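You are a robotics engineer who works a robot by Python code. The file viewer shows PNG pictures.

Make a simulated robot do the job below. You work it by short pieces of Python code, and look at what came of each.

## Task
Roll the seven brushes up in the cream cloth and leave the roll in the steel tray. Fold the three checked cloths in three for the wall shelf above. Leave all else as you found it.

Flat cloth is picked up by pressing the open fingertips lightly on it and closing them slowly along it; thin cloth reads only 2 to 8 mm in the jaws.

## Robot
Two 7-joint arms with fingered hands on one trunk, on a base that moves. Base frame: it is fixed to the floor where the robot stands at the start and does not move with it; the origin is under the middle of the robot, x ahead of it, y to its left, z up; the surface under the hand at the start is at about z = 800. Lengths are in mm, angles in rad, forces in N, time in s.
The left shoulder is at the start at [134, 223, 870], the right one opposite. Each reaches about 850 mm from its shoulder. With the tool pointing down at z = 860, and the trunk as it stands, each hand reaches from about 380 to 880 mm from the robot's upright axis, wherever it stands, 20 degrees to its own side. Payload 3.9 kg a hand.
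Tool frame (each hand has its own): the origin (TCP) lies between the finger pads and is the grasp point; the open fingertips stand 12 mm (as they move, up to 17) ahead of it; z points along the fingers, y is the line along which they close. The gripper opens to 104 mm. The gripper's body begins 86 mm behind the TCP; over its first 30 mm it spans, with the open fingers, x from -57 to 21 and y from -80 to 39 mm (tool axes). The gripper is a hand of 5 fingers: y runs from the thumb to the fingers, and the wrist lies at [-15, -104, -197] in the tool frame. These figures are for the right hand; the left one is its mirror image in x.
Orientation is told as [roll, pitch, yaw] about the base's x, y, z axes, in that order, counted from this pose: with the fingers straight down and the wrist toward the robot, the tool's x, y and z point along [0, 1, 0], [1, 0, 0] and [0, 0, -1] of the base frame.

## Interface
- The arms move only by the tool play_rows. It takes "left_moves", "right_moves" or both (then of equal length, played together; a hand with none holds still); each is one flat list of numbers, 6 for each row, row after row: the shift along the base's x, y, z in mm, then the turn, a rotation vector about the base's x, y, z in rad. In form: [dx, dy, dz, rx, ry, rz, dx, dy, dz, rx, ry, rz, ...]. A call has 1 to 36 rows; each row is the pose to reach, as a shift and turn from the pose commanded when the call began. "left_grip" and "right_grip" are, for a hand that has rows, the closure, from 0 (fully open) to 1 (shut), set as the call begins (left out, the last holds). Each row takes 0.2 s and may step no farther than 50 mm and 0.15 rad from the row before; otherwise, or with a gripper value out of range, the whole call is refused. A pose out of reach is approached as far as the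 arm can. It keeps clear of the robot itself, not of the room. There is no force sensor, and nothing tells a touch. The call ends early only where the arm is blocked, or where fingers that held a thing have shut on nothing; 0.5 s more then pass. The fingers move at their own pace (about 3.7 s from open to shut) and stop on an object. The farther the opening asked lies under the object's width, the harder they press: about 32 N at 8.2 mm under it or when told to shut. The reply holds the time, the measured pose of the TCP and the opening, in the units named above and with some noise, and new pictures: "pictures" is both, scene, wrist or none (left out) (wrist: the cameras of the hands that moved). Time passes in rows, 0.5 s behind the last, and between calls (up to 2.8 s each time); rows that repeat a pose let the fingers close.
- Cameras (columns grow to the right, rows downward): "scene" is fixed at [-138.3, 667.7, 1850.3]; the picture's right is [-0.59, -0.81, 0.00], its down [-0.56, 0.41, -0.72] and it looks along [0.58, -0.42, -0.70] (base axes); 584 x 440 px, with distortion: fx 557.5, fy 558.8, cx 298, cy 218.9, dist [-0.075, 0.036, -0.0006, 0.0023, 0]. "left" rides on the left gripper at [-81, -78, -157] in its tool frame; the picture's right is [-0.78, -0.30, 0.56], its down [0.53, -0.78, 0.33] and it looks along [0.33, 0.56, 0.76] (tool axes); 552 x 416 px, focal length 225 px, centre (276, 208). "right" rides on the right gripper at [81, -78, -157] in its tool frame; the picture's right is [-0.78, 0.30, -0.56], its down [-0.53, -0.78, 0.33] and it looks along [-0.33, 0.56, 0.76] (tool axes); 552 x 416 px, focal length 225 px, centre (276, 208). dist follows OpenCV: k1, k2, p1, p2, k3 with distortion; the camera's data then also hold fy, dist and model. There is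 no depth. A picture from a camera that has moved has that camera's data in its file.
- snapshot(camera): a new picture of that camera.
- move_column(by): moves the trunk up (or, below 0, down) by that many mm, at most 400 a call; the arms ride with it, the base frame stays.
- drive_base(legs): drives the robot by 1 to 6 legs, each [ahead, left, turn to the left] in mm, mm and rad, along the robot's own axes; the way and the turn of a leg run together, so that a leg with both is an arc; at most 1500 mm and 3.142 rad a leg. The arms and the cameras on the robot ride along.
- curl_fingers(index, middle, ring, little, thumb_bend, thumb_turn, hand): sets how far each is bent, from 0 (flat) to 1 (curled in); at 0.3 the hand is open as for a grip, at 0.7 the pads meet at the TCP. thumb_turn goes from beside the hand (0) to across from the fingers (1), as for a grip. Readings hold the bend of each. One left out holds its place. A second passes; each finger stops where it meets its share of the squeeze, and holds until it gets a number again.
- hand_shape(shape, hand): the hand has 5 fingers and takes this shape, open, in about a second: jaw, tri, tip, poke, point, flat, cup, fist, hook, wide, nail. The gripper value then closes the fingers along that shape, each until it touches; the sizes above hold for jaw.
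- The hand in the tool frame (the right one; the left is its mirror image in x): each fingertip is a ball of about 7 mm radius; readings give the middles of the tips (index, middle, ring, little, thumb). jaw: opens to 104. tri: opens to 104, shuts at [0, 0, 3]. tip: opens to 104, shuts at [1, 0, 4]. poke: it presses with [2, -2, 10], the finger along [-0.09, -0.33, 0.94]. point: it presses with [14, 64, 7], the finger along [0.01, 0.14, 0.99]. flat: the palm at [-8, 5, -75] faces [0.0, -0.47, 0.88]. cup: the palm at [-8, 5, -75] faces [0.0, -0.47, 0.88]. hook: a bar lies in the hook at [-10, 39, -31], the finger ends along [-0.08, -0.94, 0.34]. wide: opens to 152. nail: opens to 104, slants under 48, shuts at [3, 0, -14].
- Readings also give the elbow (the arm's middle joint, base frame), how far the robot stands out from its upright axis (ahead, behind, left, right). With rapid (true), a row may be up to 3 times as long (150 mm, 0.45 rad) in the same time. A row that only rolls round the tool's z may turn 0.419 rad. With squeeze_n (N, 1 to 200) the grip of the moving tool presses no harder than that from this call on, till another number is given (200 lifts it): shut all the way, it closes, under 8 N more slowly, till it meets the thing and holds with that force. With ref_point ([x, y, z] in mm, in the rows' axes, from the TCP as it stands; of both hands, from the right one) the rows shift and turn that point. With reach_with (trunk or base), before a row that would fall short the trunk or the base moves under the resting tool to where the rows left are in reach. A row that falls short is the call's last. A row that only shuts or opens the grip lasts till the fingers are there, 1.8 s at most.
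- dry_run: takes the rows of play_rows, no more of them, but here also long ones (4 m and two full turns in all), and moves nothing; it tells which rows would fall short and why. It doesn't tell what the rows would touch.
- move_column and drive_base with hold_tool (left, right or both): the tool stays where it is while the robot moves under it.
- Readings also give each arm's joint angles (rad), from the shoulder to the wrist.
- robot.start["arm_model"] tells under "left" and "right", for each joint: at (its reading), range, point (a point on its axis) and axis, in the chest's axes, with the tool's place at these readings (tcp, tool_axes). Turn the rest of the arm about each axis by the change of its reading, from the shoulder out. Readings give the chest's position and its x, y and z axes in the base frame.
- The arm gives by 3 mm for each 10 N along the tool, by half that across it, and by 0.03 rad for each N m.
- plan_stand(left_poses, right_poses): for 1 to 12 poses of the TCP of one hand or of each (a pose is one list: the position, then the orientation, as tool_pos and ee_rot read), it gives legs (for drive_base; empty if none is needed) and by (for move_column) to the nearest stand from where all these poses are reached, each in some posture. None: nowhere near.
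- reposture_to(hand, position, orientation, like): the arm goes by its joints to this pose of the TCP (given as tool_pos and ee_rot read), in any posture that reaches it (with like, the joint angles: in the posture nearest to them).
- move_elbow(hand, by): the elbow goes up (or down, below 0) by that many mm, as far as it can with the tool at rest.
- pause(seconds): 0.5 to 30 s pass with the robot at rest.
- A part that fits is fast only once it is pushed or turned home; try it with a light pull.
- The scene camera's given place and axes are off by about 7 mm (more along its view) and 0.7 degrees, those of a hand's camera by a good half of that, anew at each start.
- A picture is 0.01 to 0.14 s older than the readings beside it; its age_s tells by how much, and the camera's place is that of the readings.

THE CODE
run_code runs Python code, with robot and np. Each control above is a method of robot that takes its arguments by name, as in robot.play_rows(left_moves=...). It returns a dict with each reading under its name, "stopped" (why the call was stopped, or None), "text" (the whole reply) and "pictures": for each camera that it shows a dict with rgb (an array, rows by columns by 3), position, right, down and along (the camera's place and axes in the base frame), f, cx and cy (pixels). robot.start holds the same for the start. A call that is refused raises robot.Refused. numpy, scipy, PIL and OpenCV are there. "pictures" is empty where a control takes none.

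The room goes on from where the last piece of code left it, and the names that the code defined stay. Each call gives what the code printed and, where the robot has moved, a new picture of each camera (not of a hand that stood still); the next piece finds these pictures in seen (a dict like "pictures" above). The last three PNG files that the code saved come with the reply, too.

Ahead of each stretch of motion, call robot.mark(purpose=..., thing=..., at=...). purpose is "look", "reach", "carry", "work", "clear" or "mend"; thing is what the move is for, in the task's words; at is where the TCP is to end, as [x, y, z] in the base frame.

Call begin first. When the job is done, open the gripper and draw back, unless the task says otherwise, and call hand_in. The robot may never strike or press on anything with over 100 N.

Request:
begin()

```text
The code runs in /workdir/runs/start0.
time_s: 0.0
left_tool_pos: [488.9, 301.4, 1004.7]
left_ee_rot: [-0.002, 0.002, 0.0]
left_finger_gap: 103.7
left_shape: jaw
left_bend: [0.3, 0.3, 0.3, 0.3, 0.3, 0.97]
left_fingertips: [[-6.0, 57.8, 2.8], [10.4, 58.3, 4.3], [27.6, 60.0, -0.4], [43.5, 57.2, -18.8], [0.1, -59.3, 1.8]]
left_joint angles: [2.791, 1.065, -1.356, 1.801, 1.703, -1.864, 0.763]
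left_elbow: [258.0, 500.0, 994.0]
right_tool_pos: [434.3, -49.9, 1022.0]
right_ee_rot: [-0.002, 0.002, 0.0]
right_finger_gap: 103.7
right_shape: jaw
right_bend: [0.3, 0.3, 0.3, 0.3, 0.3, 0.97]
right_fingertips: [[6.3, 58.2, 3.6], [-11.3, 58.4, 3.7], [-28.1, 59.0, 0.5], [-42.8, 57.2, -18.6], [-0.9, -59.1, 2.0]]
right_joint angles: [2.84, 0.433, -1.257, 1.784, -1.33, 1.908, -1.726]
right_elbow: [339.0, -343.0, 1096.0]
trunk travel left (down, up): [-31.0, 361.0]
robot x, y, heading: [0.4, 0.8, -0.001]
stands out: [560.0, 460.0, 570.0, 410.0]
chest position: [100.6, 1.0, 890.3]
chest axes: [[0.8963, -0.0005, -0.4434], [0.0, 1.0, -0.0012], [0.4434, 0.0011, 0.8963]]
at 0 s; pictures: scene, right, left
```

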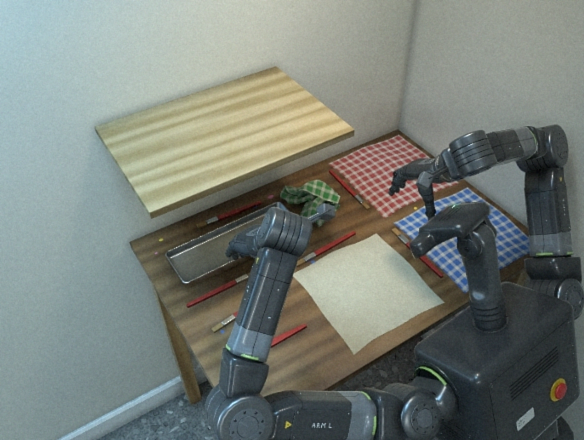

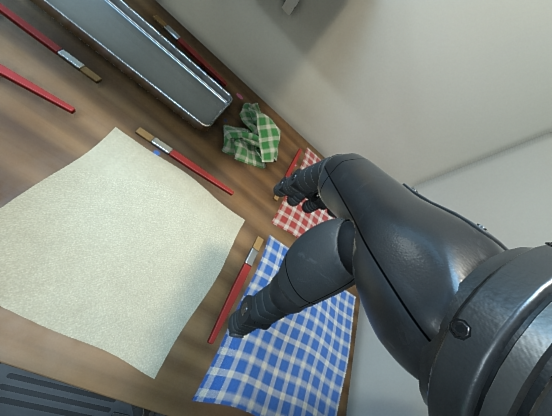

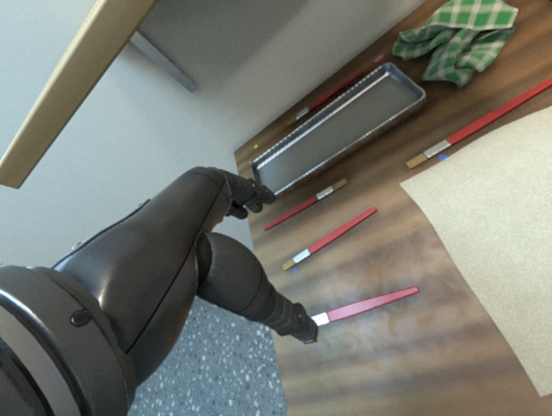

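```python
import cv2, numpy as np
from PIL import Image
print(robot.start.keys())
P=robot.start['pictures']
for k,v in P.items():
    print(k,{a:(b if a!='rgb' else b.shape) for a,b in v.items()})
print(robot.start['arm_model'])
def save(name,img,s=1):
    if s!=1: img=cv2.resize(img,None,fx=s,fy=s,interpolation=cv2.INTER_CUBIC)
    Image.fromarray(img).save(name)
save('s.png',P['scene']['rgb'],3);save('r.png',P['right']['rgb'],2.5);save('l.png',P['left']['rgb'],2.5)
```

```text
dict_keys(['stopped', 'text', 'time_s', 'left_tool_pos', 'left_ee_rot', 'left_finger_gap', 'left_shape', 'left_bend', 'left_fingertips', 'left_joint angles', 'left_elbow', 'right_tool_pos', 'right_ee_rot', 'right_finger_gap', 'right_shape', 'right_bend', 'right_fingertips', 'right_joint angles', 'right_elbow', 'trunk travel left (down, up)', 'robot x, y, heading', 'stands out', 'chest position', 'chest axes', 'pictures', 'arm_model'])
scene {'position': array([-138.3,  667.7, 1850.3]), 'right': array([-0.5907, -0.8069,  0.    ]), 'down': array([-0.5613,  0.4109, -0.7184]), 'along': array([ 0.5796, -0.4244, -0.6957]), 'f': 557.5, 'cx': 298.0, 'cy': 218.9, 'fy': 558.8, 'dist': array([-0.075 ,  0.036 , -0.0006,  0.0023,  0.    ]), 'model': 'radial', 'age_s': 0.087, 'rgb': (440, 584, 3)}
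right {'position': array([ 355.6,   31.5, 1179. ]), 'right': array([ 0.2968, -0.7755,  0.5573]), 'down': array([-0.7787, -0.5343, -0.3289]), 'along': array([ 0.5528, -0.3364, -0.7624]), 'f': 224.8, 'cx': 276.0, 'cy': 208.0, 'age_s': 0.028, 'rgb': (416, 552, 3)}
left {'position': array([ 411.8,  220.5, 1162.1]), 'right': array([-0.2981, -0.7771, -0.5543]), 'down': array([-0.7776,  0.5345, -0.3312]), 'along': array([ 0.5537,  0.3323, -0.7636]), 'f': 224.8, 'cx': 276.0, 'cy': 208.0, 'age_s': 0.029, 'rgb': (416, 552, 3)}
{'left': {'at': [2.79078, 1.06483, -1.35647, 1.80083, 1.70274, -1.86488, 0.76236], 'range': [[-1.15192, 2.96706], [-0.40143, 2.56563], [-2.56563, 2.56563], [0.03491, 2.51327], [-2.86234, 2.86234], [-2.00713, 2.00713], [-3.00197, 3.00197]], 'point': [[38.8, 152.5, -3.7], [38.8, 222.0, -3.6], [55.0, 308.0, 41.2], [94.6, 499.0, 163.5], [103.2, 449.9, 248.8], [113.8, 313.9, 402.7], [163.0, 313.9, 378.0]], 'axis': [[0.0005, -1.0, -0.001], [-0.9402, -0.0008, 0.3408], [-0.1647, -0.8743, -0.4565], [0.9821, -0.1024, -0.1582], [-0.0516, 0.6612, -0.7484], [-0.3088, -0.7232, -0.6177], [-0.894, -0.001, 0.4481]], 'slides': [False, False, False, False, False, False, False], 'tcp': [295.0, 299.1, 272.3], 'tool_axes': [[-0.0009, 1.0, 0.0003], [0.8959, 0.0007, 0.4443], [0.4443, 0.0007, -0.8959]]}, 'right': {'at': [2.84017, 0.43354, -1.25681, 1.7832, -1.32994, 1.90834, -1.72648], 'range': [[-1.15192, 2.96706], [-0.40143, 2.56563], [-2.56563, 2.56563], [0.03491, 2.51327], [-2.86234, 2.86234], [-2.00713, 2.00713], [-3.00197, 3.00197]], 'point': [[39.0, -154.5, -4.0], [39.0, -224.1, -4.1], [65.3, -265.4, 81.1], [122.9, -344.6, 289.4], [105.1, -259.1, 335.5], [57.7, -67.4, 393.1], [106.8, -67.4, 368.4]], 'axis': [[0.0005, -1.0, -0.001], [0.9558, 0.0008, -0.294], [0.267, -0.4208, 0.867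], [-0.9471, -0.281, 0.1553], [-0.2306, 0.9319, 0.2801], [-0.4428, 0.1558, -0.8829], [0.8939, 0.0004, -0.4483]], 'slides': [False, False, False, False, False, False, False], 'tcp': [238.9, -52.3, 262.7], 'tool_axes': [[0.0, 1.0, 0.001], [0.896, -0.0004, 0.4441], [0.4441, 0.0009, -0.896]]}}
at 0 s; pictures: s.png, r.png, l.png
```

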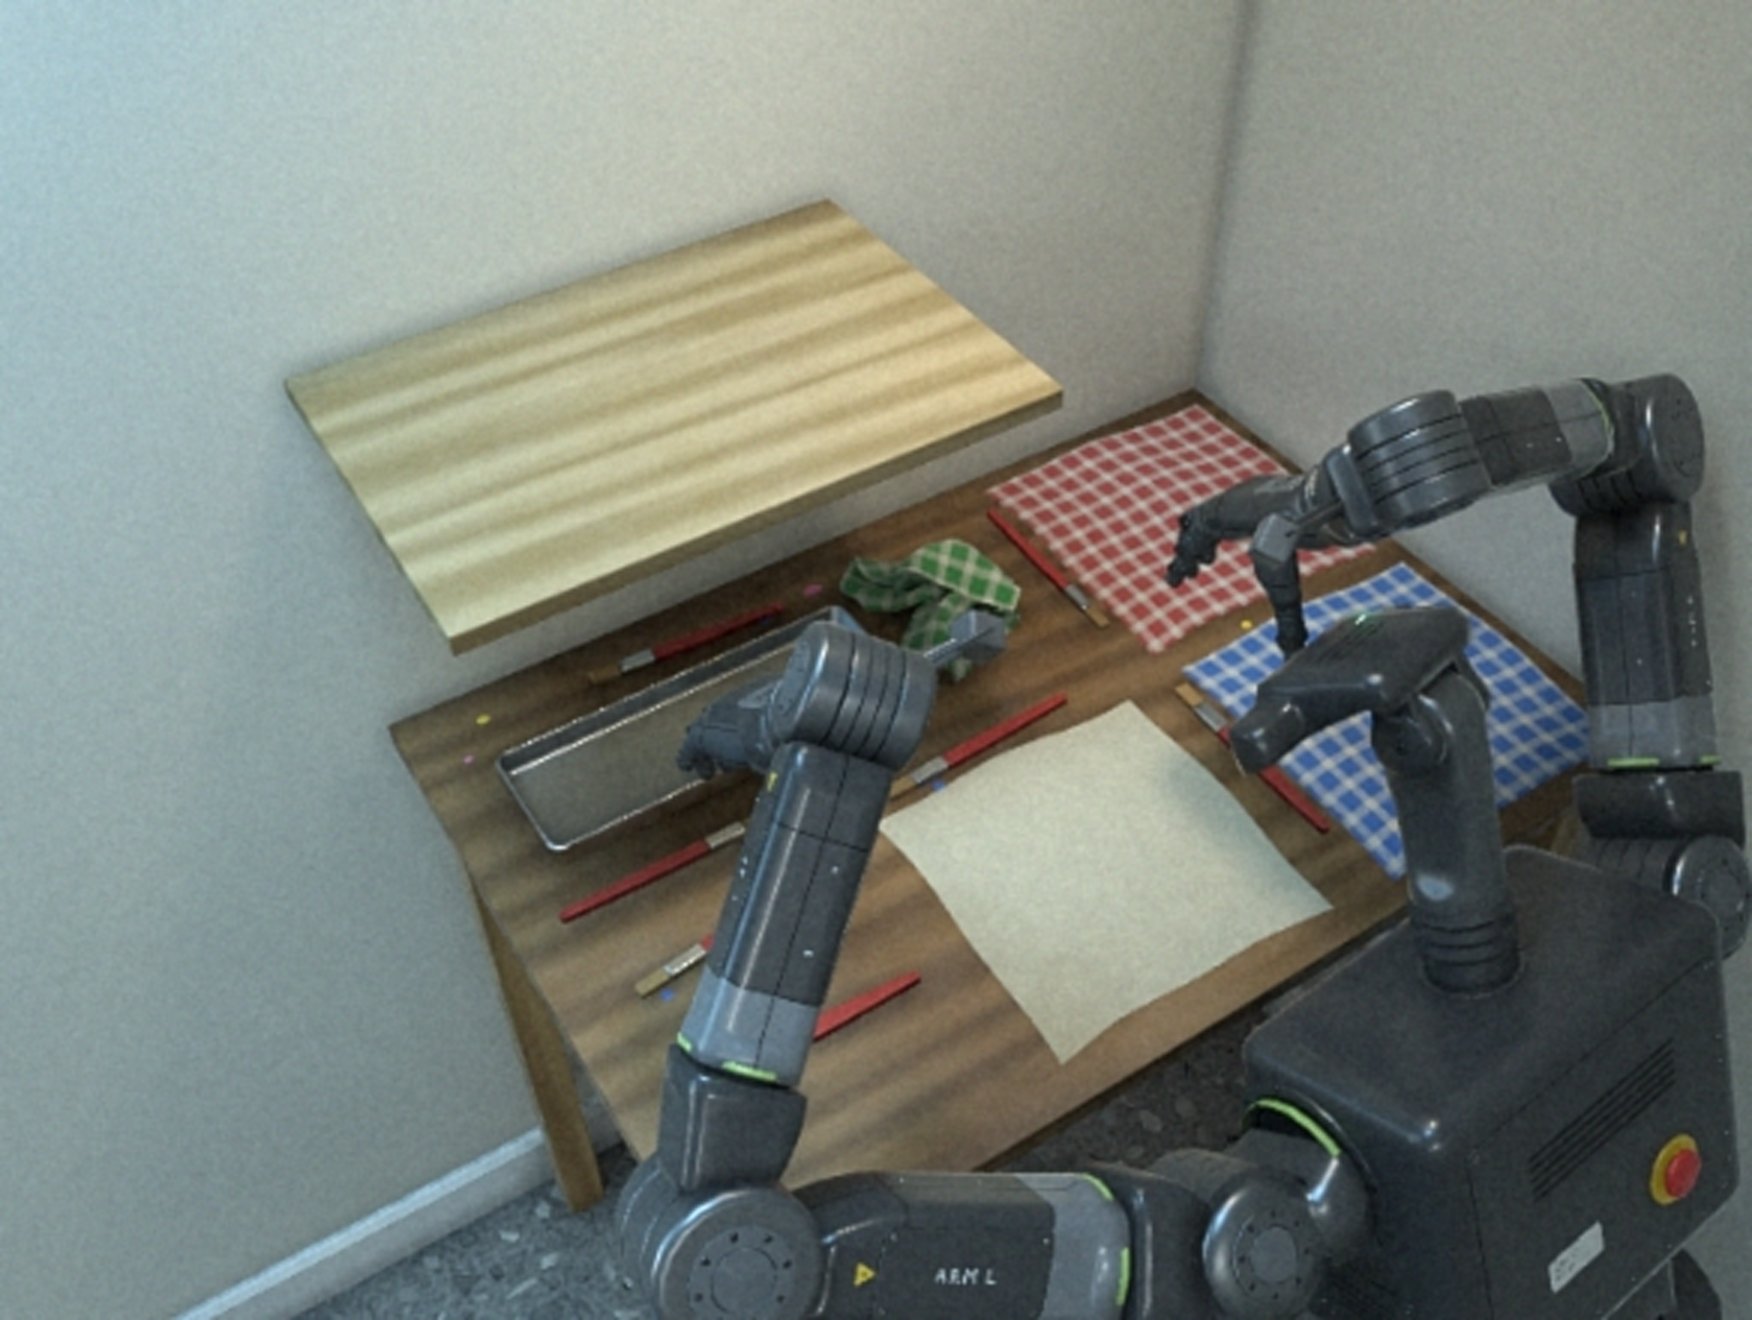

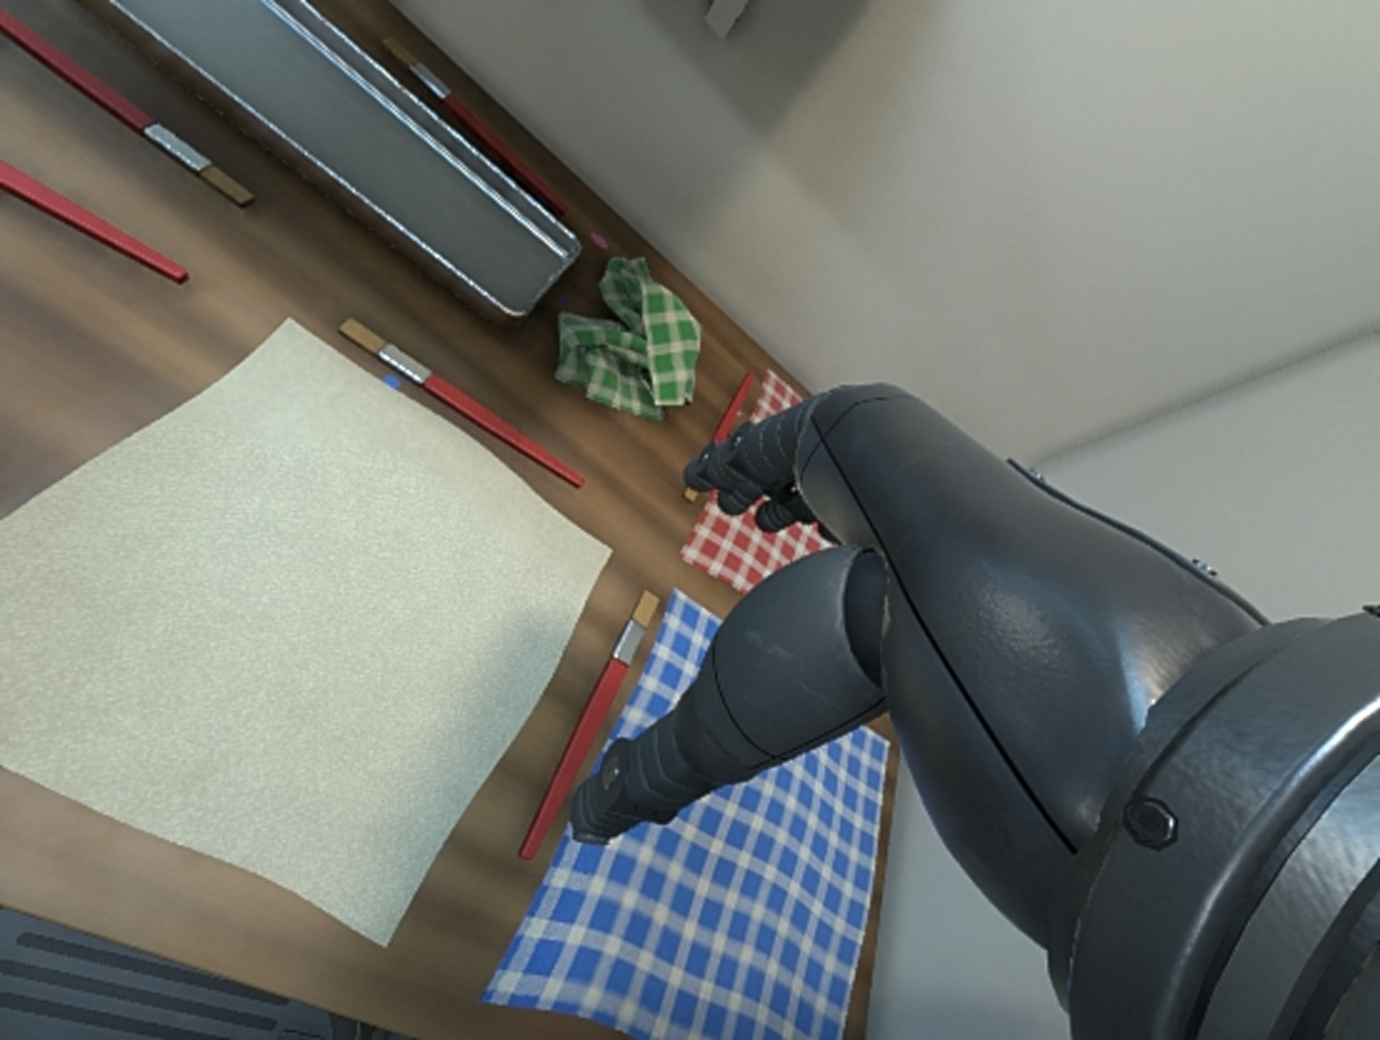

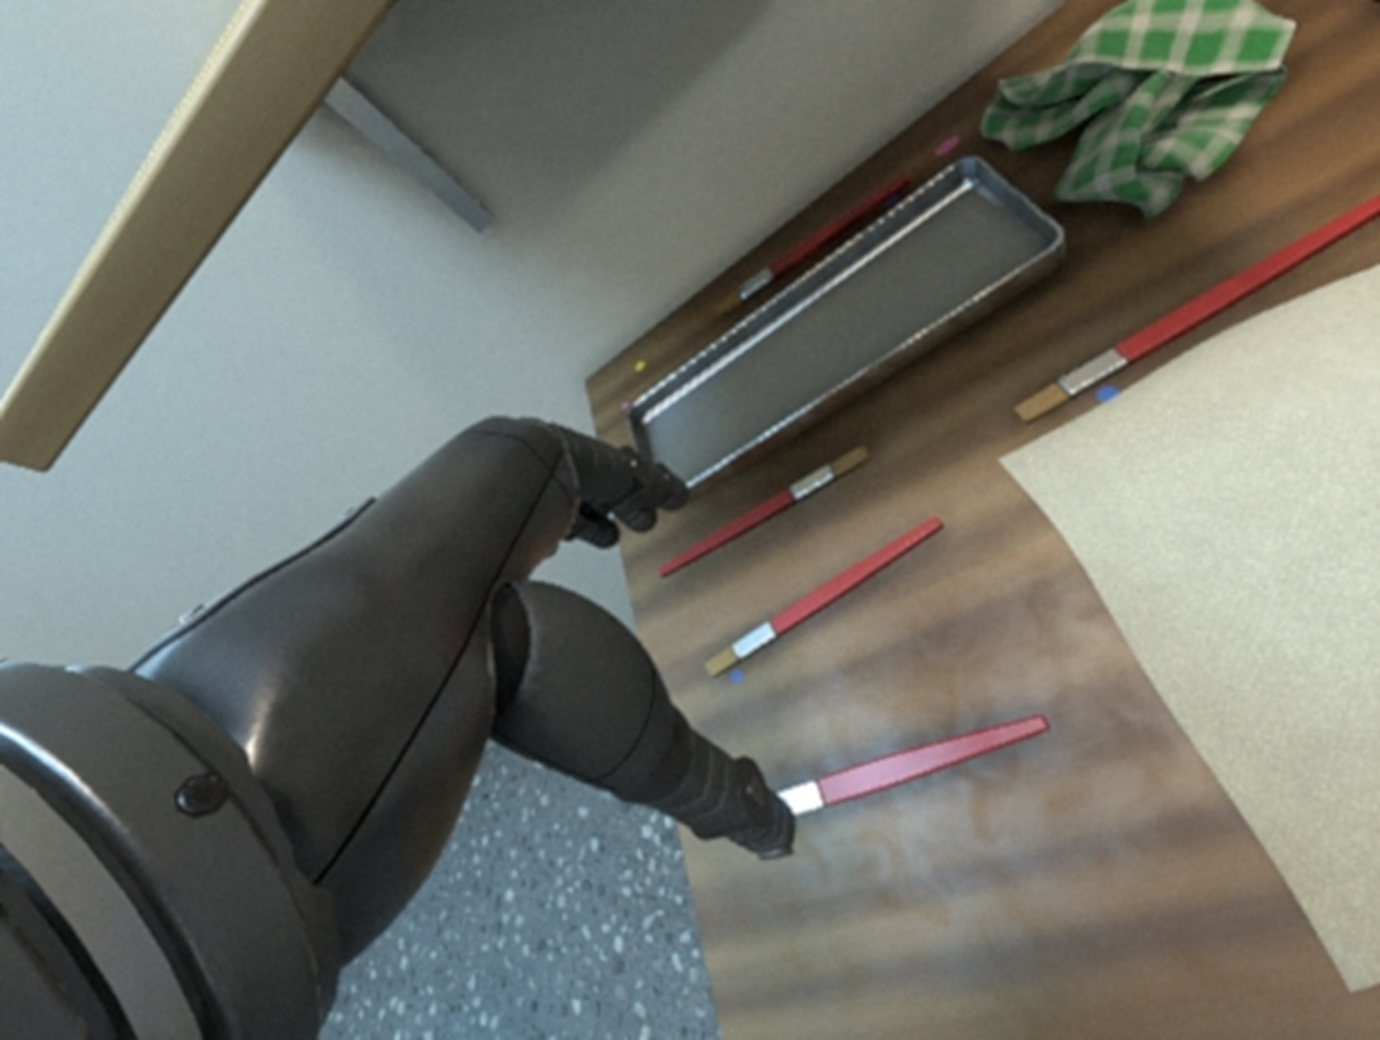

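```python
def Rm(c): return np.array([c['right'],c['down'],c['along']],float)
def proj(c,X):
    X=np.asarray(X,float); sh=X.shape[:-1]
    Y=(X.reshape(-1,3)-c['position'])@Rm(c).T
    x=Y[:,0]/Y[:,2]; y=Y[:,1]/Y[:,2]
    if 'dist' in c:
        k1,k2,p1,p2,k3=c['dist']; r2=x*x+y*y
        d=1+k1*r2+k2*r2**2+k3*r2**3
        x,y=x*d+2*p1*x*y+p2*(r2+2*x*x), y*d+p1*(r2+2*y*y)+2*p2*x*y
    u=c['f']*x+c['cx']; v=c.get('fy',c['f'])*y+c['cy']
    u[Y[:,2]<=1]=-1e4
    return np.stack([u,v],-1).reshape(sh+(2,))
def ray(c,u,v):
    K=np.array([[c['f'],0,c['cx']],[0,c.get('fy',c['f']),c['cy']],[0,0,1]],float)
    p=cv2.undistortPoints(np.array([[[u,v]]],float),K,np.array(c.get('dist',np.zeros(5)),float))[0,0]
    d=np.array([p[0],p[1],1])@Rm(c); return d/np.linalg.norm(d)
def onz(c,u,v,z):
    d=ray(c,u,v); return c['position']+d*(z-c['position'][2])/d[2]
def tri(obs):
    A=np.zeros((3,3));b=np.zeros(3)
    for c,u,v in obs:
        d=ray(c,u,v);M=np.eye(3)-np.outer(d,d);A+=M;b+=M@c['position']
    X=np.linalg.solve(A,b)
    return X,[np.round(proj(c,X)-[u,v],1).tolist() for c,u,v in obs]
def ortho(c,z,x0=200,x1=1000,y0=-750,y1=650,s=1.0,grid=100):
    xs=np.arange(x1,x0,-1/s); ys=np.arange(y1,y0,-1/s)
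    X,Y=np.meshgrid(xs,ys,indexing='ij')
    uv=proj(c,np.stack([X,Y,np.full_like(X,z)],-1)).astype(np.float32)
    im=cv2.remap(c['rgb'],uv[...,0],uv[...,1],cv2.INTER_CUBIC)
    if grid:
        ov=im.copy()
        for gx in range(int(np.ceil(x0/grid)*grid),int(x1)+1,grid):
            r=int(round((x1-gx)*s)); cv2.line(ov,(0,r),(im.shape[1],r),(255,255,0),1)
        for gy in range(int(np.ceil(y0/grid)*grid),int(y1)+1,grid):
            q=int(round((y1-gy)*s)); cv2.line(ov,(q,0),(q,im.shape[0]),(255,255,0),1)
        im=cv2.addWeighted(ov,0.35,im,0.65,0)
        for gx in range(int(np.ceil(x0/grid)*grid),int(x1)+1,grid):
            r=int(round((x1-gx)*s)); cv2.putText(im,str(gx),(2,r-2),0,0.45,(0,255,255),1)
        for gy in range(int(np.ceil(y0/grid)*grid),int(y1)+1,grid):
            q=int(round((y1-gy)*s)); cv2.putText(im,str(gy),(q+2,12),0,0.45,(0,255,255),1)
    return im
S0,R0,L0=P['scene'],P['right'],P['left']
def up(u,v,s): return ((u+.5)/s-.5,(v+.5)/s-.5)
pts={'cream FL':[(S0,*up(880,823,3)),(R0,*up(290,318,2.5)),(L0,*up(1000,459,2.5))],
'cream FR':[(S0,*up(1130,700,3)),(R0,*up(612,550,2.5))],
'cream NR':[(S0,*up(1335,908,3)),(R0,*up(387,947,2.5))],
'cream NL':[(S0,*up(1063,1064,3)),(L0,*up(1351,992,2.5))],
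'blue dot':[(S0,*up(938,786,3)),(R0,*up(392,383,2.5)),(L0,*up(1107,395,2.5))],
'pink dot':[(S0,*up(812,591,3)),(R0,*up(599,241,2.5)),(L0,*up(946,146,2.5))],
'yellow':[(S0,*up(483,720,3)),(L0,*up(640,366,2.5))],
'blue2':[(S0,*up(668,995,3)),(L0,*up(737,677,2.5))],
'table FL':[(S0,*up(388,727,3)),(L0,*up(585,381,2.5))],
'shelf NL bottom':[(S0,*up(455,655,3)),(L0,*up(47,470,2.5))],
'blue FL':[(S0,*up(1183,667,3)),(R0,*up(675,588,2.5))],
'red NL':[(S0,*up(1155,655,3)),(R0,*up(681,555,2.5))],
}
for k,o in pts.items():
    X,e=tri(o);print(k,X.round(1),e)
    if len(o)==3: print('   RL',tri(o[1:]))
save('s.png',ortho(S0,800));save('r.png',ortho(R0,800));save('l.png',ortho(L0,800))
```

```text
cream FL [563.9 169.1 831.9] [[-0.2, 0.7], [-0.3, -0.8], [1.4, -0.9]]
   RL (array([566.55469905, 170.32556584, 825.91139214]), [[-0.0, 0.0], [-0.0, -0.0]])
cream FR [530.1 -63.2 861.1] [[0.0, 0.0], [0.0, -0.0]]
cream NR [297.8 -60.9 824.9] [[-2.9, 0.4], [2.2, 5.7]]
cream NL [318.2 190.  816.9] [[-1.8, 0.4], [6.7, 1.9]]
blue dot [567.5 107.2 828.2] [[0.2, 1.6], [-0.2, -1.3], [1.4, -2.3]]
   RL (array([570.00607709, 107.46538924, 820.04844893]), [[-0.3, 0.2], [-0.2, -0.4]])
pink dot [819.6  58.1 824.3] [[0.7, 3.5], [1.7, -0.5], [-1.8, -2.9]]
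   RL (array([810.13164974,  60.33233496, 825.94893573]), [[-0.4, 0.4], [-0.3, -0.7]])
yellow [876.2 367.4 804.2] [[0.3, 1.8], [-0.7, -1.8]]
blue2 [534.2 382.5 813.5] [[0.5, 0.4], [-0.6, -0.5]]
table FL [921.7 437.6 800.7] [[0.3, 1.6], [-0.6, -1.4]]
shelf NL bottom [ 606.9  454.7 1144.4] [[0.1, 1.6], [-2.2, -3.0]]
blue FL [ 514.3 -102.6  889.8] [[-0.3, -0.2], [-0.1, 0.6]]
red NL [ 546.7 -104.3  876.4] [[0.1, 0.1], [0.0, -0.0]]
at 0 s; pictures: s.png, r.png, l.png
```

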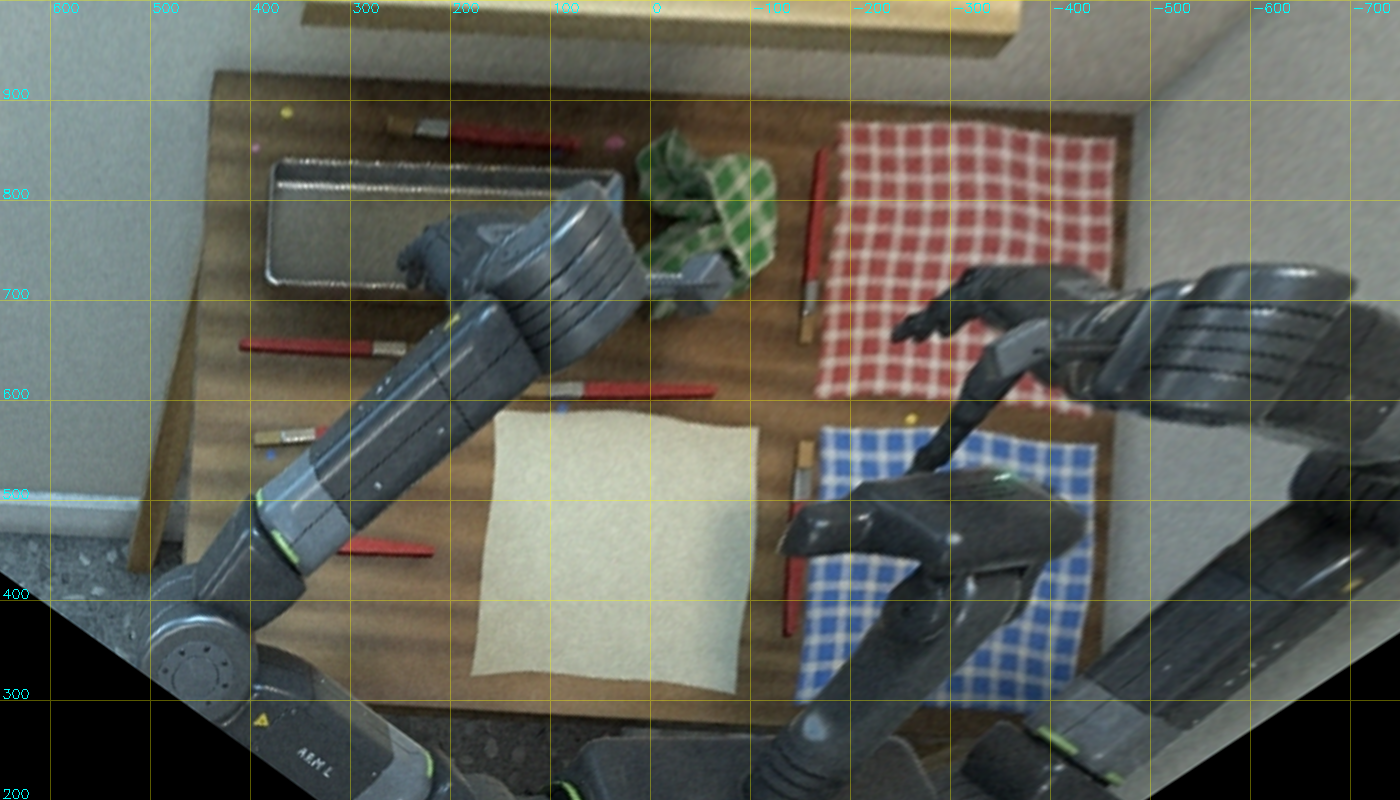

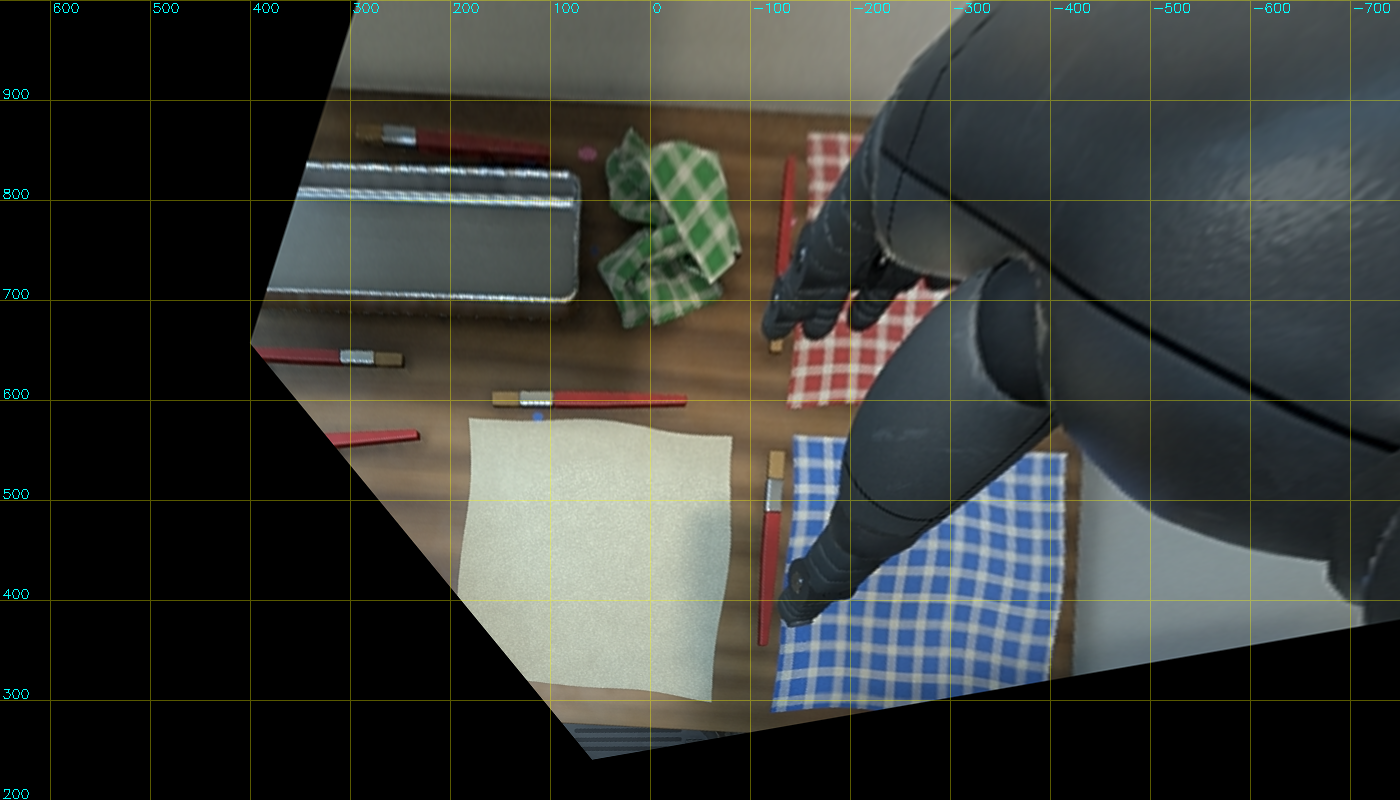

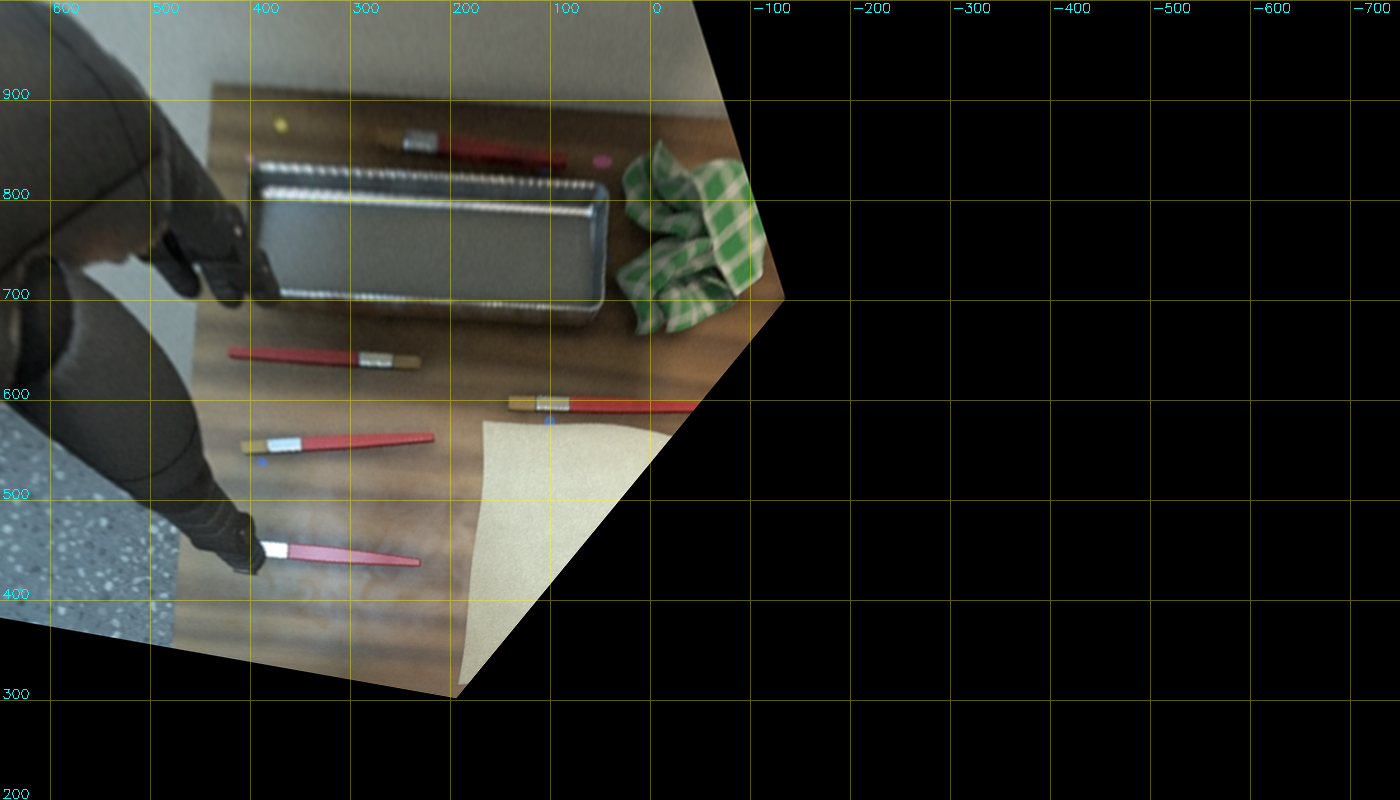

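```python
from scipy.spatial.transform import Rotation as Rot
from scipy.optimize import least_squares
AM=robot.start['arm_model']
R_0=np.array([[0,1,0],[1,0,0],[0,0,-1]],float).T
def Rtool(rpy): return Rot.from_euler('xyz',rpy).as_matrix()@R_0
def rpy_of(R): return Rot.from_matrix(R@R_0.T).as_euler('xyz')
def chest(st): return np.array(st['chest position'],float),np.array(st['chest axes'],float).T
def fk(h,q,ch):
    m=AM[h];R=np.eye(3);t=np.zeros(3);pts=[];ax=[]
    for i in range(7):
        p=np.array(m['point'][i]);a=np.array(m['axis'][i]);a=a/np.linalg.norm(a)
        pts.append(R@p+t);ax.append(R@a)
        Ri=Rot.from_rotvec(a*(q[i]-m['at'][i])).as_matrix()
        t=R@(p-Ri@p)+t;R=R@Ri
    tcp=R@np.array(m['tcp'])+t;Rt=R@np.array(m['tool_axes']).T
    c,Rc=ch
    return Rc@tcp+c,Rc@Rt,np.array(pts)@Rc.T+c
st=robot.start
for h in('left','right'):
    p,R,J=fk(h,st[h+'_joint angles'],chest(st));print(h,p.round(),rpy_of(R).round(3));print(J.round())
    print(np.linalg.norm(np.diff(J,axis=0),axis=1).round())
print(robot.start['text'])
import inspect
print([a for a in dir(robot) if not a.startswith('_')])
# shelf
for z in (1150,1165,1180):
    print(z,[onz(S0,*up(u,v,3),z).round().tolist() for u,v in [(285,381),(828,199),(1062,390),(452,639)]])
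for z in (800,810,820):
    print(z,[onz(S0,*up(u,v,3),z).round().tolist() for u,v in [(388,727),(1195,389),(1580,680),(640,1165),(990,1160),(1400,915)]])
for ps in ([[340,50,815,0,0,0],[835,180,815,0,0,0]],[[340,50,815,0,0,0],[340,50,830,0,-0.5,0],[560,50,830,0,0.8,0]],[[700,300,1180,0,0,0]]):
    print(robot.plan_stand(left_poses=ps)['text'])
```

```text
left [ 486.  300. 1003.] [-0.002 -0.002  0.001]
[[ 134.  153.  870.]
 [ 134.  223.  870.]
 [ 168.  309.  902.]
 [ 258.  500.  994.]
 [ 303.  451. 1067.]
 [ 381.  315. 1201.]
 [ 414.  315. 1157.]]
[ 70.  98. 230.  99. 206.  55.]
right [ 431.  -51. 1020.] [-0.001 -0.001  0.   ]
[[ 134. -154.  870.]
 [ 134. -223.  870.]
 [ 195. -264.  934.]
 [ 339. -343. 1096.]
 [ 344. -258. 1145.]
 [ 327.  -66. 1217.]
 [ 360.  -66. 1173.]]
[ 70.  98. 230.  99. 206.  55.]
time_s: 0.0
left_tool_pos: [488.9, 301.4, 1004.7]
left_ee_rot: [-0.002, 0.002, 0.0]
left_finger_gap: 103.7
left_shape: jaw
left_bend: [0.3, 0.3, 0.3, 0.3, 0.3, 0.97]
left_fingertips: [[-6.0, 57.8, 2.8], [10.4, 58.3, 4.3], [27.6, 60.0, -0.4], [43.5, 57.2, -18.8], [0.1, -59.3, 1.8]]
left_joint angles: [2.791, 1.065, -1.356, 1.801, 1.703, -1.864, 0.763]
left_elbow: [258.0, 500.0, 994.0]
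right_tool_pos: [434.3, -49.9, 1022.0]
right_ee_rot: [-0.002, 0.002, 0.0]
right_finger_gap: 103.7
right_shape: jaw
right_bend: [0.3, 0.3, 0.3, 0.3, 0.3, 0.97]
right_fingertips: [[6.3, 58.2, 3.6], [-11.3, 58.4, 3.7], [-28.1, 59.0, 0.5], [-42.8, 57.2, -18.6], [-0.9, -59.1, 2.0]]
right_joint angles: [2.84, 0.433, -1.257, 1.784, -1.33, 1.908, -1.726]
right_elbow: [339.0, -343.0, 1096.0]
trunk travel left (down, up): [-31.0, 361.0]
robot x, y, heading: [0.4, 0.8, -0.001]
stands out: [560.0, 460.0, 570.0, 410.0]
chest position: [100.6, 1.0, 890.3]
chest axes: [[0.8963, -0.0005, -0.4434], [0.0, 1.0, -0.0012], [0.4434, 0.0011, 0.8963]]
['Refused', 'start']
1150 [[947.0, 431.0, 1150.0], [927.0, -42.0, 1150.0], [598.0, -21.0, 1150.0], [619.0, 450.0, 1150.0]]
1165 [[923.0, 436.0, 1165.0], [904.0, -27.0, 1165.0], [582.0, -6.0, 1165.0], [603.0, 455.0, 1165.0]]
1180 [[900.0, 441.0, 1180.0], [882.0, -12.0, 1180.0], [566.0, 9.0, 1180.0], [586.0, 459.0, 1180.0]]
800 [[928.0, 436.0, 800.0], [882.0, -483.0, 800.0], [350.0, -452.0, 800.0], [435.0, 468.0, 800.0], [295.0, 269.0, 800.0], [270.0, -121.0, 800.0]]
810 [[918.0, 438.0, 810.0], [872.0, -472.0, 810.0], [345.0, -442.0, 810.0], [429.0, 469.0, 810.0], [291.0, 273.0, 810.0], [266.0, -114.0, 810.0]]
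820 [[908.0, 440.0, 820.0], [863.0, -461.0, 820.0], [341.0, -431.0, 820.0], [424.0, 471.0, 820.0], [287.0, 277.0, 820.0], [262.0, -106.0, 820.0]]
legs: [[0.0, 150.0, 0.0], [0.0, 0.0, -0.524]]
by: 0.0
legs: [[0.0, 0.0, -0.524]]
by: 300.0
legs: [[150.0, 0.0, 0.0]]
by: 200.0
at 0 s; pictures: scene
```

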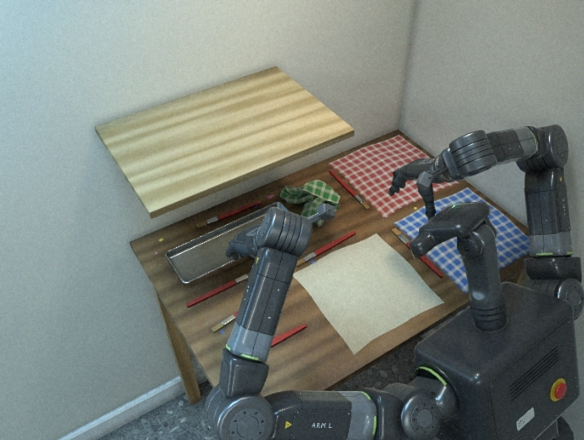

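```python
ST=dict(robot.start)
CMD={h:(np.array(ST[h+'_tool_pos'],float),Rtool(ST[h+'_ee_rot'])) for h in('left','right')}
def rowsof(h,poses):
    p0,R0_=CMD[h];out=[]
    for p,R in poses:
        out+=list(np.asarray(p,float)-p0)+list(Rot.from_matrix(R@R0_.T).as_rotvec())
    return [float(round(a,4)) for a in out]
def dry(h,*ps):
    poses=[(p[:3],Rtool(p[3:])) for p in ps]
    r=robot.dry_run(**{h+'_moves':rowsof(h,poses)})
    return r['text']
for h,p in [('left',[440,310,815,0,0,0]),('left',[635,320,815,0,0,0]),('left',[835,180,815,0,0,0]),('left',[410,50,830,0,0,0]),('left',[325,150,815,0,0,0]),
            ('right',[590,50,815,0,0,0]),('right',[410,50,830,0,0,0]),('right',[450,-115,815,0,0,1.57]),('right',[730,-125,815,0,0,1.57]),('right',[325,-30,815,0,0,0]),('left',[450,-115,815,0,0,-1.57]),('right',[450,-115,815,0,0,-1.57])]:
    print(h,p,dry(h,p))
for by in range(1):
    for p in ([835,180,815,0,0,0],[800,180,815,0,0,0],[410,50,830,0,0,0],[325,150,815,0,0,0],[760,220,1180,0,0,0],[660,220,1180,0,0,0],[850,220,1180,0,-0.4,0]):
        print(p,robot.plan_stand(left_poses=[p])['text'].replace('\n',' '))
```

```text
left [440, 310, 815, 0, 0, 0] every row is in reach
left fingertips at the last pose, as now bent (base frame): [[497.0, 303.0, 812.0], [498.0, 320.0, 811.0], [499.0, 337.0, 815.0], [496.0, 352.0, 834.0], [380.0, 309.0, 813.0]]
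left [635, 320, 815, 0, 0, 0] every row is in reach
left fingertips at the last pose, as now bent (base frame): [[692.0, 313.0, 812.0], [693.0, 330.0, 811.0], [694.0, 347.0, 815.0], [691.0, 362.0, 834.0], [575.0, 319.0, 813.0]]
left [835, 180, 815, 0, 0, 0] every row is in reach
left fingertips at the last pose, as now bent (base frame): [[892.0, 173.0, 812.0], [893.0, 190.0, 811.0], [894.0, 207.0, 815.0], [891.0, 222.0, 834.0], [775.0, 179.0, 813.0]]
left [410, 50, 830, 0, 0, 0] left hand would fall short: row 1 (row 1: the arm would meet the robot's body; short by 69.0 mm and 0.0 rad; another posture of the arm reaches the last pose; with reach_with the robot looks for a place from which the rows are in reach)
left fingertips at the last pose, as now bent (base frame): [[467.0, 43.0, 827.0], [468.0, 60.0, 826.0], [469.0, 77.0, 830.0], [466.0, 92.0, 849.0], [350.0, 49.0, 828.0]]
left [325, 150, 815, 0, 0, 0] left hand would fall short: row 1 (row 1: joint 4 at its end (1 is at the shoulder); short by 80.0 mm and 0.0 rad; the last pose is in reach with the trunk moved by 250.0 mm; with reach_with the robot looks for a place from which the rows are in reach)
left fingertips at the last pose, as now bent (base frame): [[382.0, 143.0, 812.0], [383.0, 160.0, 811.0], [384.0, 177.0, 815.0], [381.0, 192.0, 834.0], [265.0, 149.0, 813.0]]
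right [590, 50, 815, 0, 0, 0] every row is in reach
right fingertips at the last pose, as now bent (base frame): [[647.0, 55.0, 811.0], [648.0, 38.0, 810.0], [648.0, 21.0, 814.0], [646.0, 6.0, 833.0], [530.0, 49.0, 812.0]]
right [410, 50, 830, 0, 0, 0] right hand would fall short: row 1 (row 1: the arm would meet the robot's body; short by 169.0 mm and 0.0 rad; another posture of the arm reaches the last pose; with reach_with the robot looks for a place from which the rows are in reach)
right fingertips at the last pose, as now bent (base frame): [[467.0, 55.0, 826.0], [468.0, 38.0, 825.0], [468.0, 21.0, 829.0], [466.0, 6.0, 848.0], [350.0, 49.0, 827.0]]
right [450, -115, 815, 0, 0, 1.57] right hand would fall short: row 1 (row 1: joint 6, 7 at its end (1 is at the shoulder); short by 32.0 mm and 0.227 rad; another posture of the arm reaches the last pose; with reach_with the robot looks for a place from which the rows are in reach)
right fingertips at the last pose, as now bent (base frame): [[443.0, -58.0, 811.0], [460.0, -57.0, 810.0], [477.0, -57.0, 814.0], [492.0, -59.0, 833.0], [449.0, -175.0, 812.0]]
right [730, -125, 815, 0, 0, 1.57] right hand would fall short: row 1 (row 1: joint 7 at its end (1 is at the shoulder); short by 158.0 mm and 0.681 rad; another posture of the arm reaches the last pose; with reach_with the robot looks for a place from which the rows are in reach)
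right fingertips at the last pose, as now bent (base frame): [[723.0, -68.0, 811.0], [740.0, -67.0, 810.0], [757.0, -67.0, 814.0], [772.0, -69.0, 833.0], [729.0, -185.0, 812.0]]
right [325, -30, 815, 0, 0, 0] right hand would fall short: row 1 (row 1: the arm would meet the robot's body; short by 195.0 mm and 0.0 rad; the last pose is in reach with the trunk moved by 150.0 mm; with reach_with the robot looks for a place from which the rows are in reach)
right fingertips at the last pose, as now bent (base frame): [[382.0, -25.0, 811.0], [383.0, -42.0, 810.0], [383.0, -59.0, 814.0], [381.0, -74.0, 833.0], [265.0, -31.0, 812.0]]
left [450, -115, 815, 0, 0, -1.57] left hand would fall short: row 1 (row 1: the arm would meet the other arm; short by 13.0 mm and 0.052 rad; the last pose is in reach with the trunk moved by 50.0 mm; with reach_with the robot looks for a place from which the rows are in reach)
left fingertips at the last pose, as now bent (base frame): [[443.0, -174.0, 812.0], [460.0, -175.0, 811.0], [477.0, -176.0, 815.0], [492.0, -173.0, 834.0], [449.0, -57.0, 813.0]]
right [450, -115, 815, 0, 0, -1.57] right hand would fall short: row 1 (row 1: the arm would meet the robot's body; short by 161.0 mm and 1.152 rad; another posture of the arm reaches the last pose; with reach_with the robot looks for a place from which the rows are in reach)
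right fingertips at the last pose, as now bent (base frame): [[455.0, -174.0, 811.0], [438.0, -175.0, 810.0], [421.0, -175.0, 814.0], [406.0, -173.0, 833.0], [449.0, -57.0, 812.0]]
[835, 180, 815, 0, 0, 0] legs: [[150.0, 0.0, 0.0]] by: 100.0
[800, 180, 815, 0, 0, 0] legs: [[75.0, 0.0, 0.0]] by: 0.0
[410, 50, 830, 0, 0, 0] legs: [] by: 0.0
[325, 150, 815, 0, 0, 0] legs: [[-75.0, 75.0, 0.0]] by: 0.0
[760, 220, 1180, 0, 0, 0] legs: [[225.0, 0.0, 0.0]] by: 200.0
[660, 220, 1180, 0, 0, 0] legs: [[150.0, 0.0, 0.0]] by: 100.0
[850, 220, 1180, 0, -0.4, 0] legs: [[225.0, 0.0, 0.0]] by: 200.0
at 0 s; pictures: scene
```

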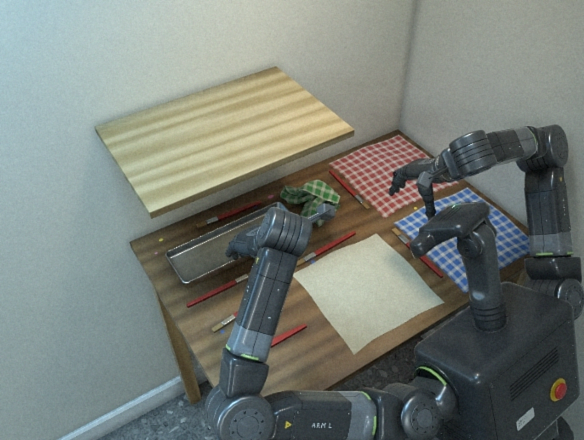

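```python
def rodr(a,th):
    K=np.array([[0,-a[2],a[1]],[a[2],0,-a[0]],[-a[1],a[0],0]]);return np.eye(3)+np.sin(th)*K+(1-np.cos(th))*K@K
MD={h:dict(p=np.array(AM[h]['point'],float),a=np.array(AM[h]['axis'])/np.linalg.norm(AM[h]['axis'],axis=1)[:,None],at=np.array(AM[h]['at']),tcp=np.array(AM[h]['tcp']),T=np.array(AM[h]['tool_axes']).T,rg=np.array(AM[h]['range'])) for h in AM}
def fk2(h,q,ch):
    m=MD[h];R=np.eye(3);t=np.zeros(3);pts=np.zeros((7,3));ax=np.zeros((7,3))
    for i in range(7):
        p=m['p'][i];pts[i]=R@p+t;ax[i]=R@m['a'][i]
        Ri=rodr(m['a'][i],q[i]-m['at'][i]);t=R@(p-Ri@p)+t;R=R@Ri
    c,Rc=ch
    return Rc@(R@m['tcp']+t)+c,Rc@R@m['T'],pts@Rc.T+c,ax@Rc.T
def ik(h,p,R,ch,q0,it=60,center=0.0):
    q=np.array(q0,float);rg=MD[h]['rg']
    for k in range(it):
        pp,RR,J,A=fk2(h,q,ch)
        e=np.r_[(p-pp)/300,Rot.from_matrix(R@RR.T).as_rotvec()]
        if np.linalg.norm(e)<1e-3 and (center==0 or k>it*0.7):break
        Jm=np.vstack([np.cross(A,pp-J).T/300,A.T])
        n=np.linalg.norm(e); e=e*min(1,0.4/max(n,1e-9))
        Ji=Jm.T@np.linalg.inv(Jm@Jm.T+1e-3*np.eye(6))
        dq=Ji@e
        if center:
            x=(q-rg.mean(1))/(np.ptp(rg,axis=1)/2);dq+=(np.eye(7)-Ji@Jm)@(-center*x**5)
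        q=np.clip(q+dq,rg[:,0],rg[:,1])
    pp,RR,J,A=fk2(h,q,ch)
    return q,np.linalg.norm(p-pp)+300*np.linalg.norm(Rot.from_matrix(R@RR.T).as_rotvec()),J
def fam(h,pose,ch,n=25,seed=0):
    rs=np.random.RandomState(seed);rg=MD[h]['rg'];out=[]
    for i in range(n):
        q,e,J=ik(h,np.array(pose[:3],float),Rtool(pose[3:]),ch,rs.uniform(rg[:,0],rg[:,1]),it=120,center=0.3)
        if e<3 and not any(np.abs(q-o[0]).max()<0.35 for o in out): out.append((q,J[3],np.minimum(q-rg[:,0],rg[:,1]-q).min()))
    return sorted(out,key=lambda o:-o[2])
def mkch(x,z,pitch,y=0): return np.array([x,y,z],float),Rot.from_euler('y',pitch).as_matrix()
for ch in (mkch(80,1090,0.3),mkch(50,1200,0.15)):
  print(ch[0])
  for h,pose in [('left',[420,50,830,0,0,0]),('left',[440,310,815,0,0,0]),('right',[420,50,830,0,0,0]),('right',[450,-115,815,0,0,1.57])]:
    print(' ',h,pose)
    for q,el,mg in fam(h,pose,ch,14)[:4]: print('     ',q.round(2),el.round(),round(mg,2))
```

```text
[  80.    0. 1090.]
  left [420, 50, 830, 0, 0, 0]
      [ 2.09  0.38 -1.97  2.43 -2.25  1.53 -1.  ] [ 421.  327. 1136.] 0.08
      [ 0.4  -0.31 -0.59  2.43 -0.59 -2.01  0.13] [163. 112. 769.] 0.0
  left [440, 310, 815, 0, 0, 0]
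      [-0.1   1.75  0.04  2.46  0.72 -0.92  1.29] [ 158.  544. 1123.] 0.06
      [ 0.15  1.17  0.06  2.46  0.78 -1.35  0.8 ] [117. 525. 948.] 0.06
      [ 1.21  1.55 -1.19  2.46 -2.37  1.06 -2.02] [ 139.  549. 1067.] 0.06
      [-0.12  1.7   0.08  2.46 -2.4   0.95 -1.9 ] [ 152.  547. 1108.] 0.06
  right [420, 50, 830, 0, 0, 0]
      [ 2.15  0.02 -1.94  2.17 -2.08  1.49 -0.9 ] [ 433. -211. 1159.] 0.34
      [ 0.46 -0.4  -0.83  2.17 -0.68 -2.    0.39] [178. -84. 785.] 0.01
  right [450, -115, 815, 0, 0, 1.57]
      [ 1.3   0.91 -1.09  2.08  1.6  -1.18 -0.54] [ 303. -471.  966.] 0.43
      [ 1.64  0.96 -1.51  2.08 -1.42  0.96  2.57] [ 314. -482. 1029.] 0.43
      [-0.88  2.31  0.86  2.08  2.11 -0.55 -0.78] [ 335. -456. 1151.] 0.26
      [-0.7   2.45  0.61  2.08 -0.65  0.39  2.05] [ 344. -423. 1201.] 0.11
[  50.    0. 1200.]
  left [420, 50, 830, 0, 0, 0]
      [ 0.32  0.2  -0.78  2.2  -0.19 -1.73  0.75] [158. 274. 874.] 0.28
      [ 1.6   0.4  -2.08  2.2  -2.62  1.47 -1.08] [ 393.  334. 1144.] 0.24
  left [440, 310, 815, 0, 0, 0]
      [ 0.47  1.3  -0.86  2.2   0.44 -0.95  1.12] [ 133.  533. 1097.] 0.31
      [-0.04  0.72 -0.03  2.2   0.46 -1.26  0.44] [ 63. 438. 944.] 0.31
      [ 0.38  1.27 -0.77  2.2  -2.69  0.97 -2.06] [ 127.  531. 1089.] 0.17
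      [ 1.85 -0.4   2.43  2.2   2.67  1.2   0.88] [ 394.  107. 1215.] 0.0
  right [420, 50, 830, 0, 0, 0]
      [ 1.67  0.03 -2.09  1.97 -2.42  1.45 -0.95] [ 415. -216. 1165.] 0.43
      [ 0.32 -0.11 -0.88  1.97 -0.43 -1.72  0.73] [ 158. -173.  874.] 0.28
  right [450, -115, 815, 0, 0, 1.57]
      [ 0.84  0.76 -0.99  1.83  1.42 -1.15 -0.79] [ 256. -439. 1007.] 0.68
      [ 1.16  0.85 -1.42  1.83 -1.55  0.89  2.37] [ 286. -457. 1070.] 0.63
at 0 s; pictures: none, as the robot has not moved
```

```python
Ls=[[440,310,815,0,0,0],[635,320,815,0,0,0],[835,180,815,0,0,0],[430,55,830,0,0,0],[430,55,900,0,0,0]]
Rs=[[590,50,815,0,0,0],[450,-115,815,0,0,1.57],[725,-125,815,0,0,1.57],[430,55,830,0,0,0],[430,55,900,0,0,0]]
def ps(l=None,r=None):
    a={}
    if l:a['left_poses']=l
    if r:a['right_poses']=r
    return robot.plan_stand(**a)['text'].replace('\n',' ')
print(ps(Ls,Rs)); print(ps(Ls)); print(ps(None,Rs))
Ls[2]=[835,180,815,0,-0.3,0]
print(ps(Ls,Rs)); print(ps(Ls))
for x in (600,650,700,750,800,850,900):
    print(x,[dry('left',[x,223,z,0,0,0]).split('\n')[0][-150:-70] for z in (1180,)])
for z in (1200,1300,1400,1500,1600,1700):
    print(z,dry('left',[450,223,z,0,0,0]).split('\n')[0])
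```

```text
legs: None by: None
legs: [[0.0, 0.0, -0.262]] by: 0.0
legs: [[75.0, 0.0, 0.0], [0.0, 0.0, 0.262]] by: 100.0
legs: [[150.0, 0.0, 0.0], [0.0, 0.0, 0.262]] by: 200.0
legs: [[0.0, 0.0, -0.262]] by: 0.0
600 ['']
650 ['and 0.0 rad; the last pose is in reach with the trunk moved by 150.0 mm; with re']
700 ['and 0.0 rad; the last pose is in reach with the trunk moved by 150.0 mm; with re']
750 ['he base 100.0 mm ahead and 0.0 to the left and the trunk moved by 150.0; with re']
800 ['he base 200.0 mm ahead and 0.0 to the left and the trunk moved by 150.0; with re']
850 ['he base 200.0 mm ahead and 0.0 to the left and the trunk moved by 150.0; with re']
900 ['he base 300.0 mm ahead and 0.0 to the left and the trunk moved by 150.0; with re']
1200 left hand would fall short: row 1 (row 1: joint 1, 6 at its end (1 is at the shoulder); short by 105.0 mm and 0.0 rad; the last pose is in reach with the trunk moved by 50.0 mm; with reach_with the robot looks for a place from which the rows are in reach)
1300 left hand would fall short: row 1 (row 1: joint 1, 6 at its end (1 is at the shoulder); short by 200.0 mm and 0.0 rad; the last pose is in reach with the trunk moved by 100.0 mm; with reach_with the robot looks for a place from which the rows are in reach)
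1400 left hand would fall short: row 1 (row 1: joint 1, 6 at its end (1 is at the shoulder); short by 299.0 mm and 0.0 rad; the last pose is in reach with the trunk moved by 200.0 mm; with reach_with the robot looks for a place from which the rows are in reach)
1500 left hand would fall short: row 1 (row 1: joint 1, 6 at its end (1 is at the shoulder); short by 397.0 mm and 0.0 rad; the last pose is in reach with the trunk moved by 300.0 mm; with reach_with the robot looks for a place from which the rows are in reach)
1600 left hand would fall short: row 1 (row 1: joint 1, 6 at its end (1 is at the shoulder); short by 494.0 mm and 0.0 rad; the last pose is in reach with the trunk moved by 350.0 mm; with reach_with the robot looks for a place from which the rows are in reach)
1700 left hand would fall short: row 1 (row 1: joint 1, 6 at its end (1 is at the shoulder); short by 594.0 mm and 0.0 rad; no clear posture reaches the last pose from here; with reach_with the robot looks for a place from which the rows are in reach)
at 0 s; pictures: scene
```

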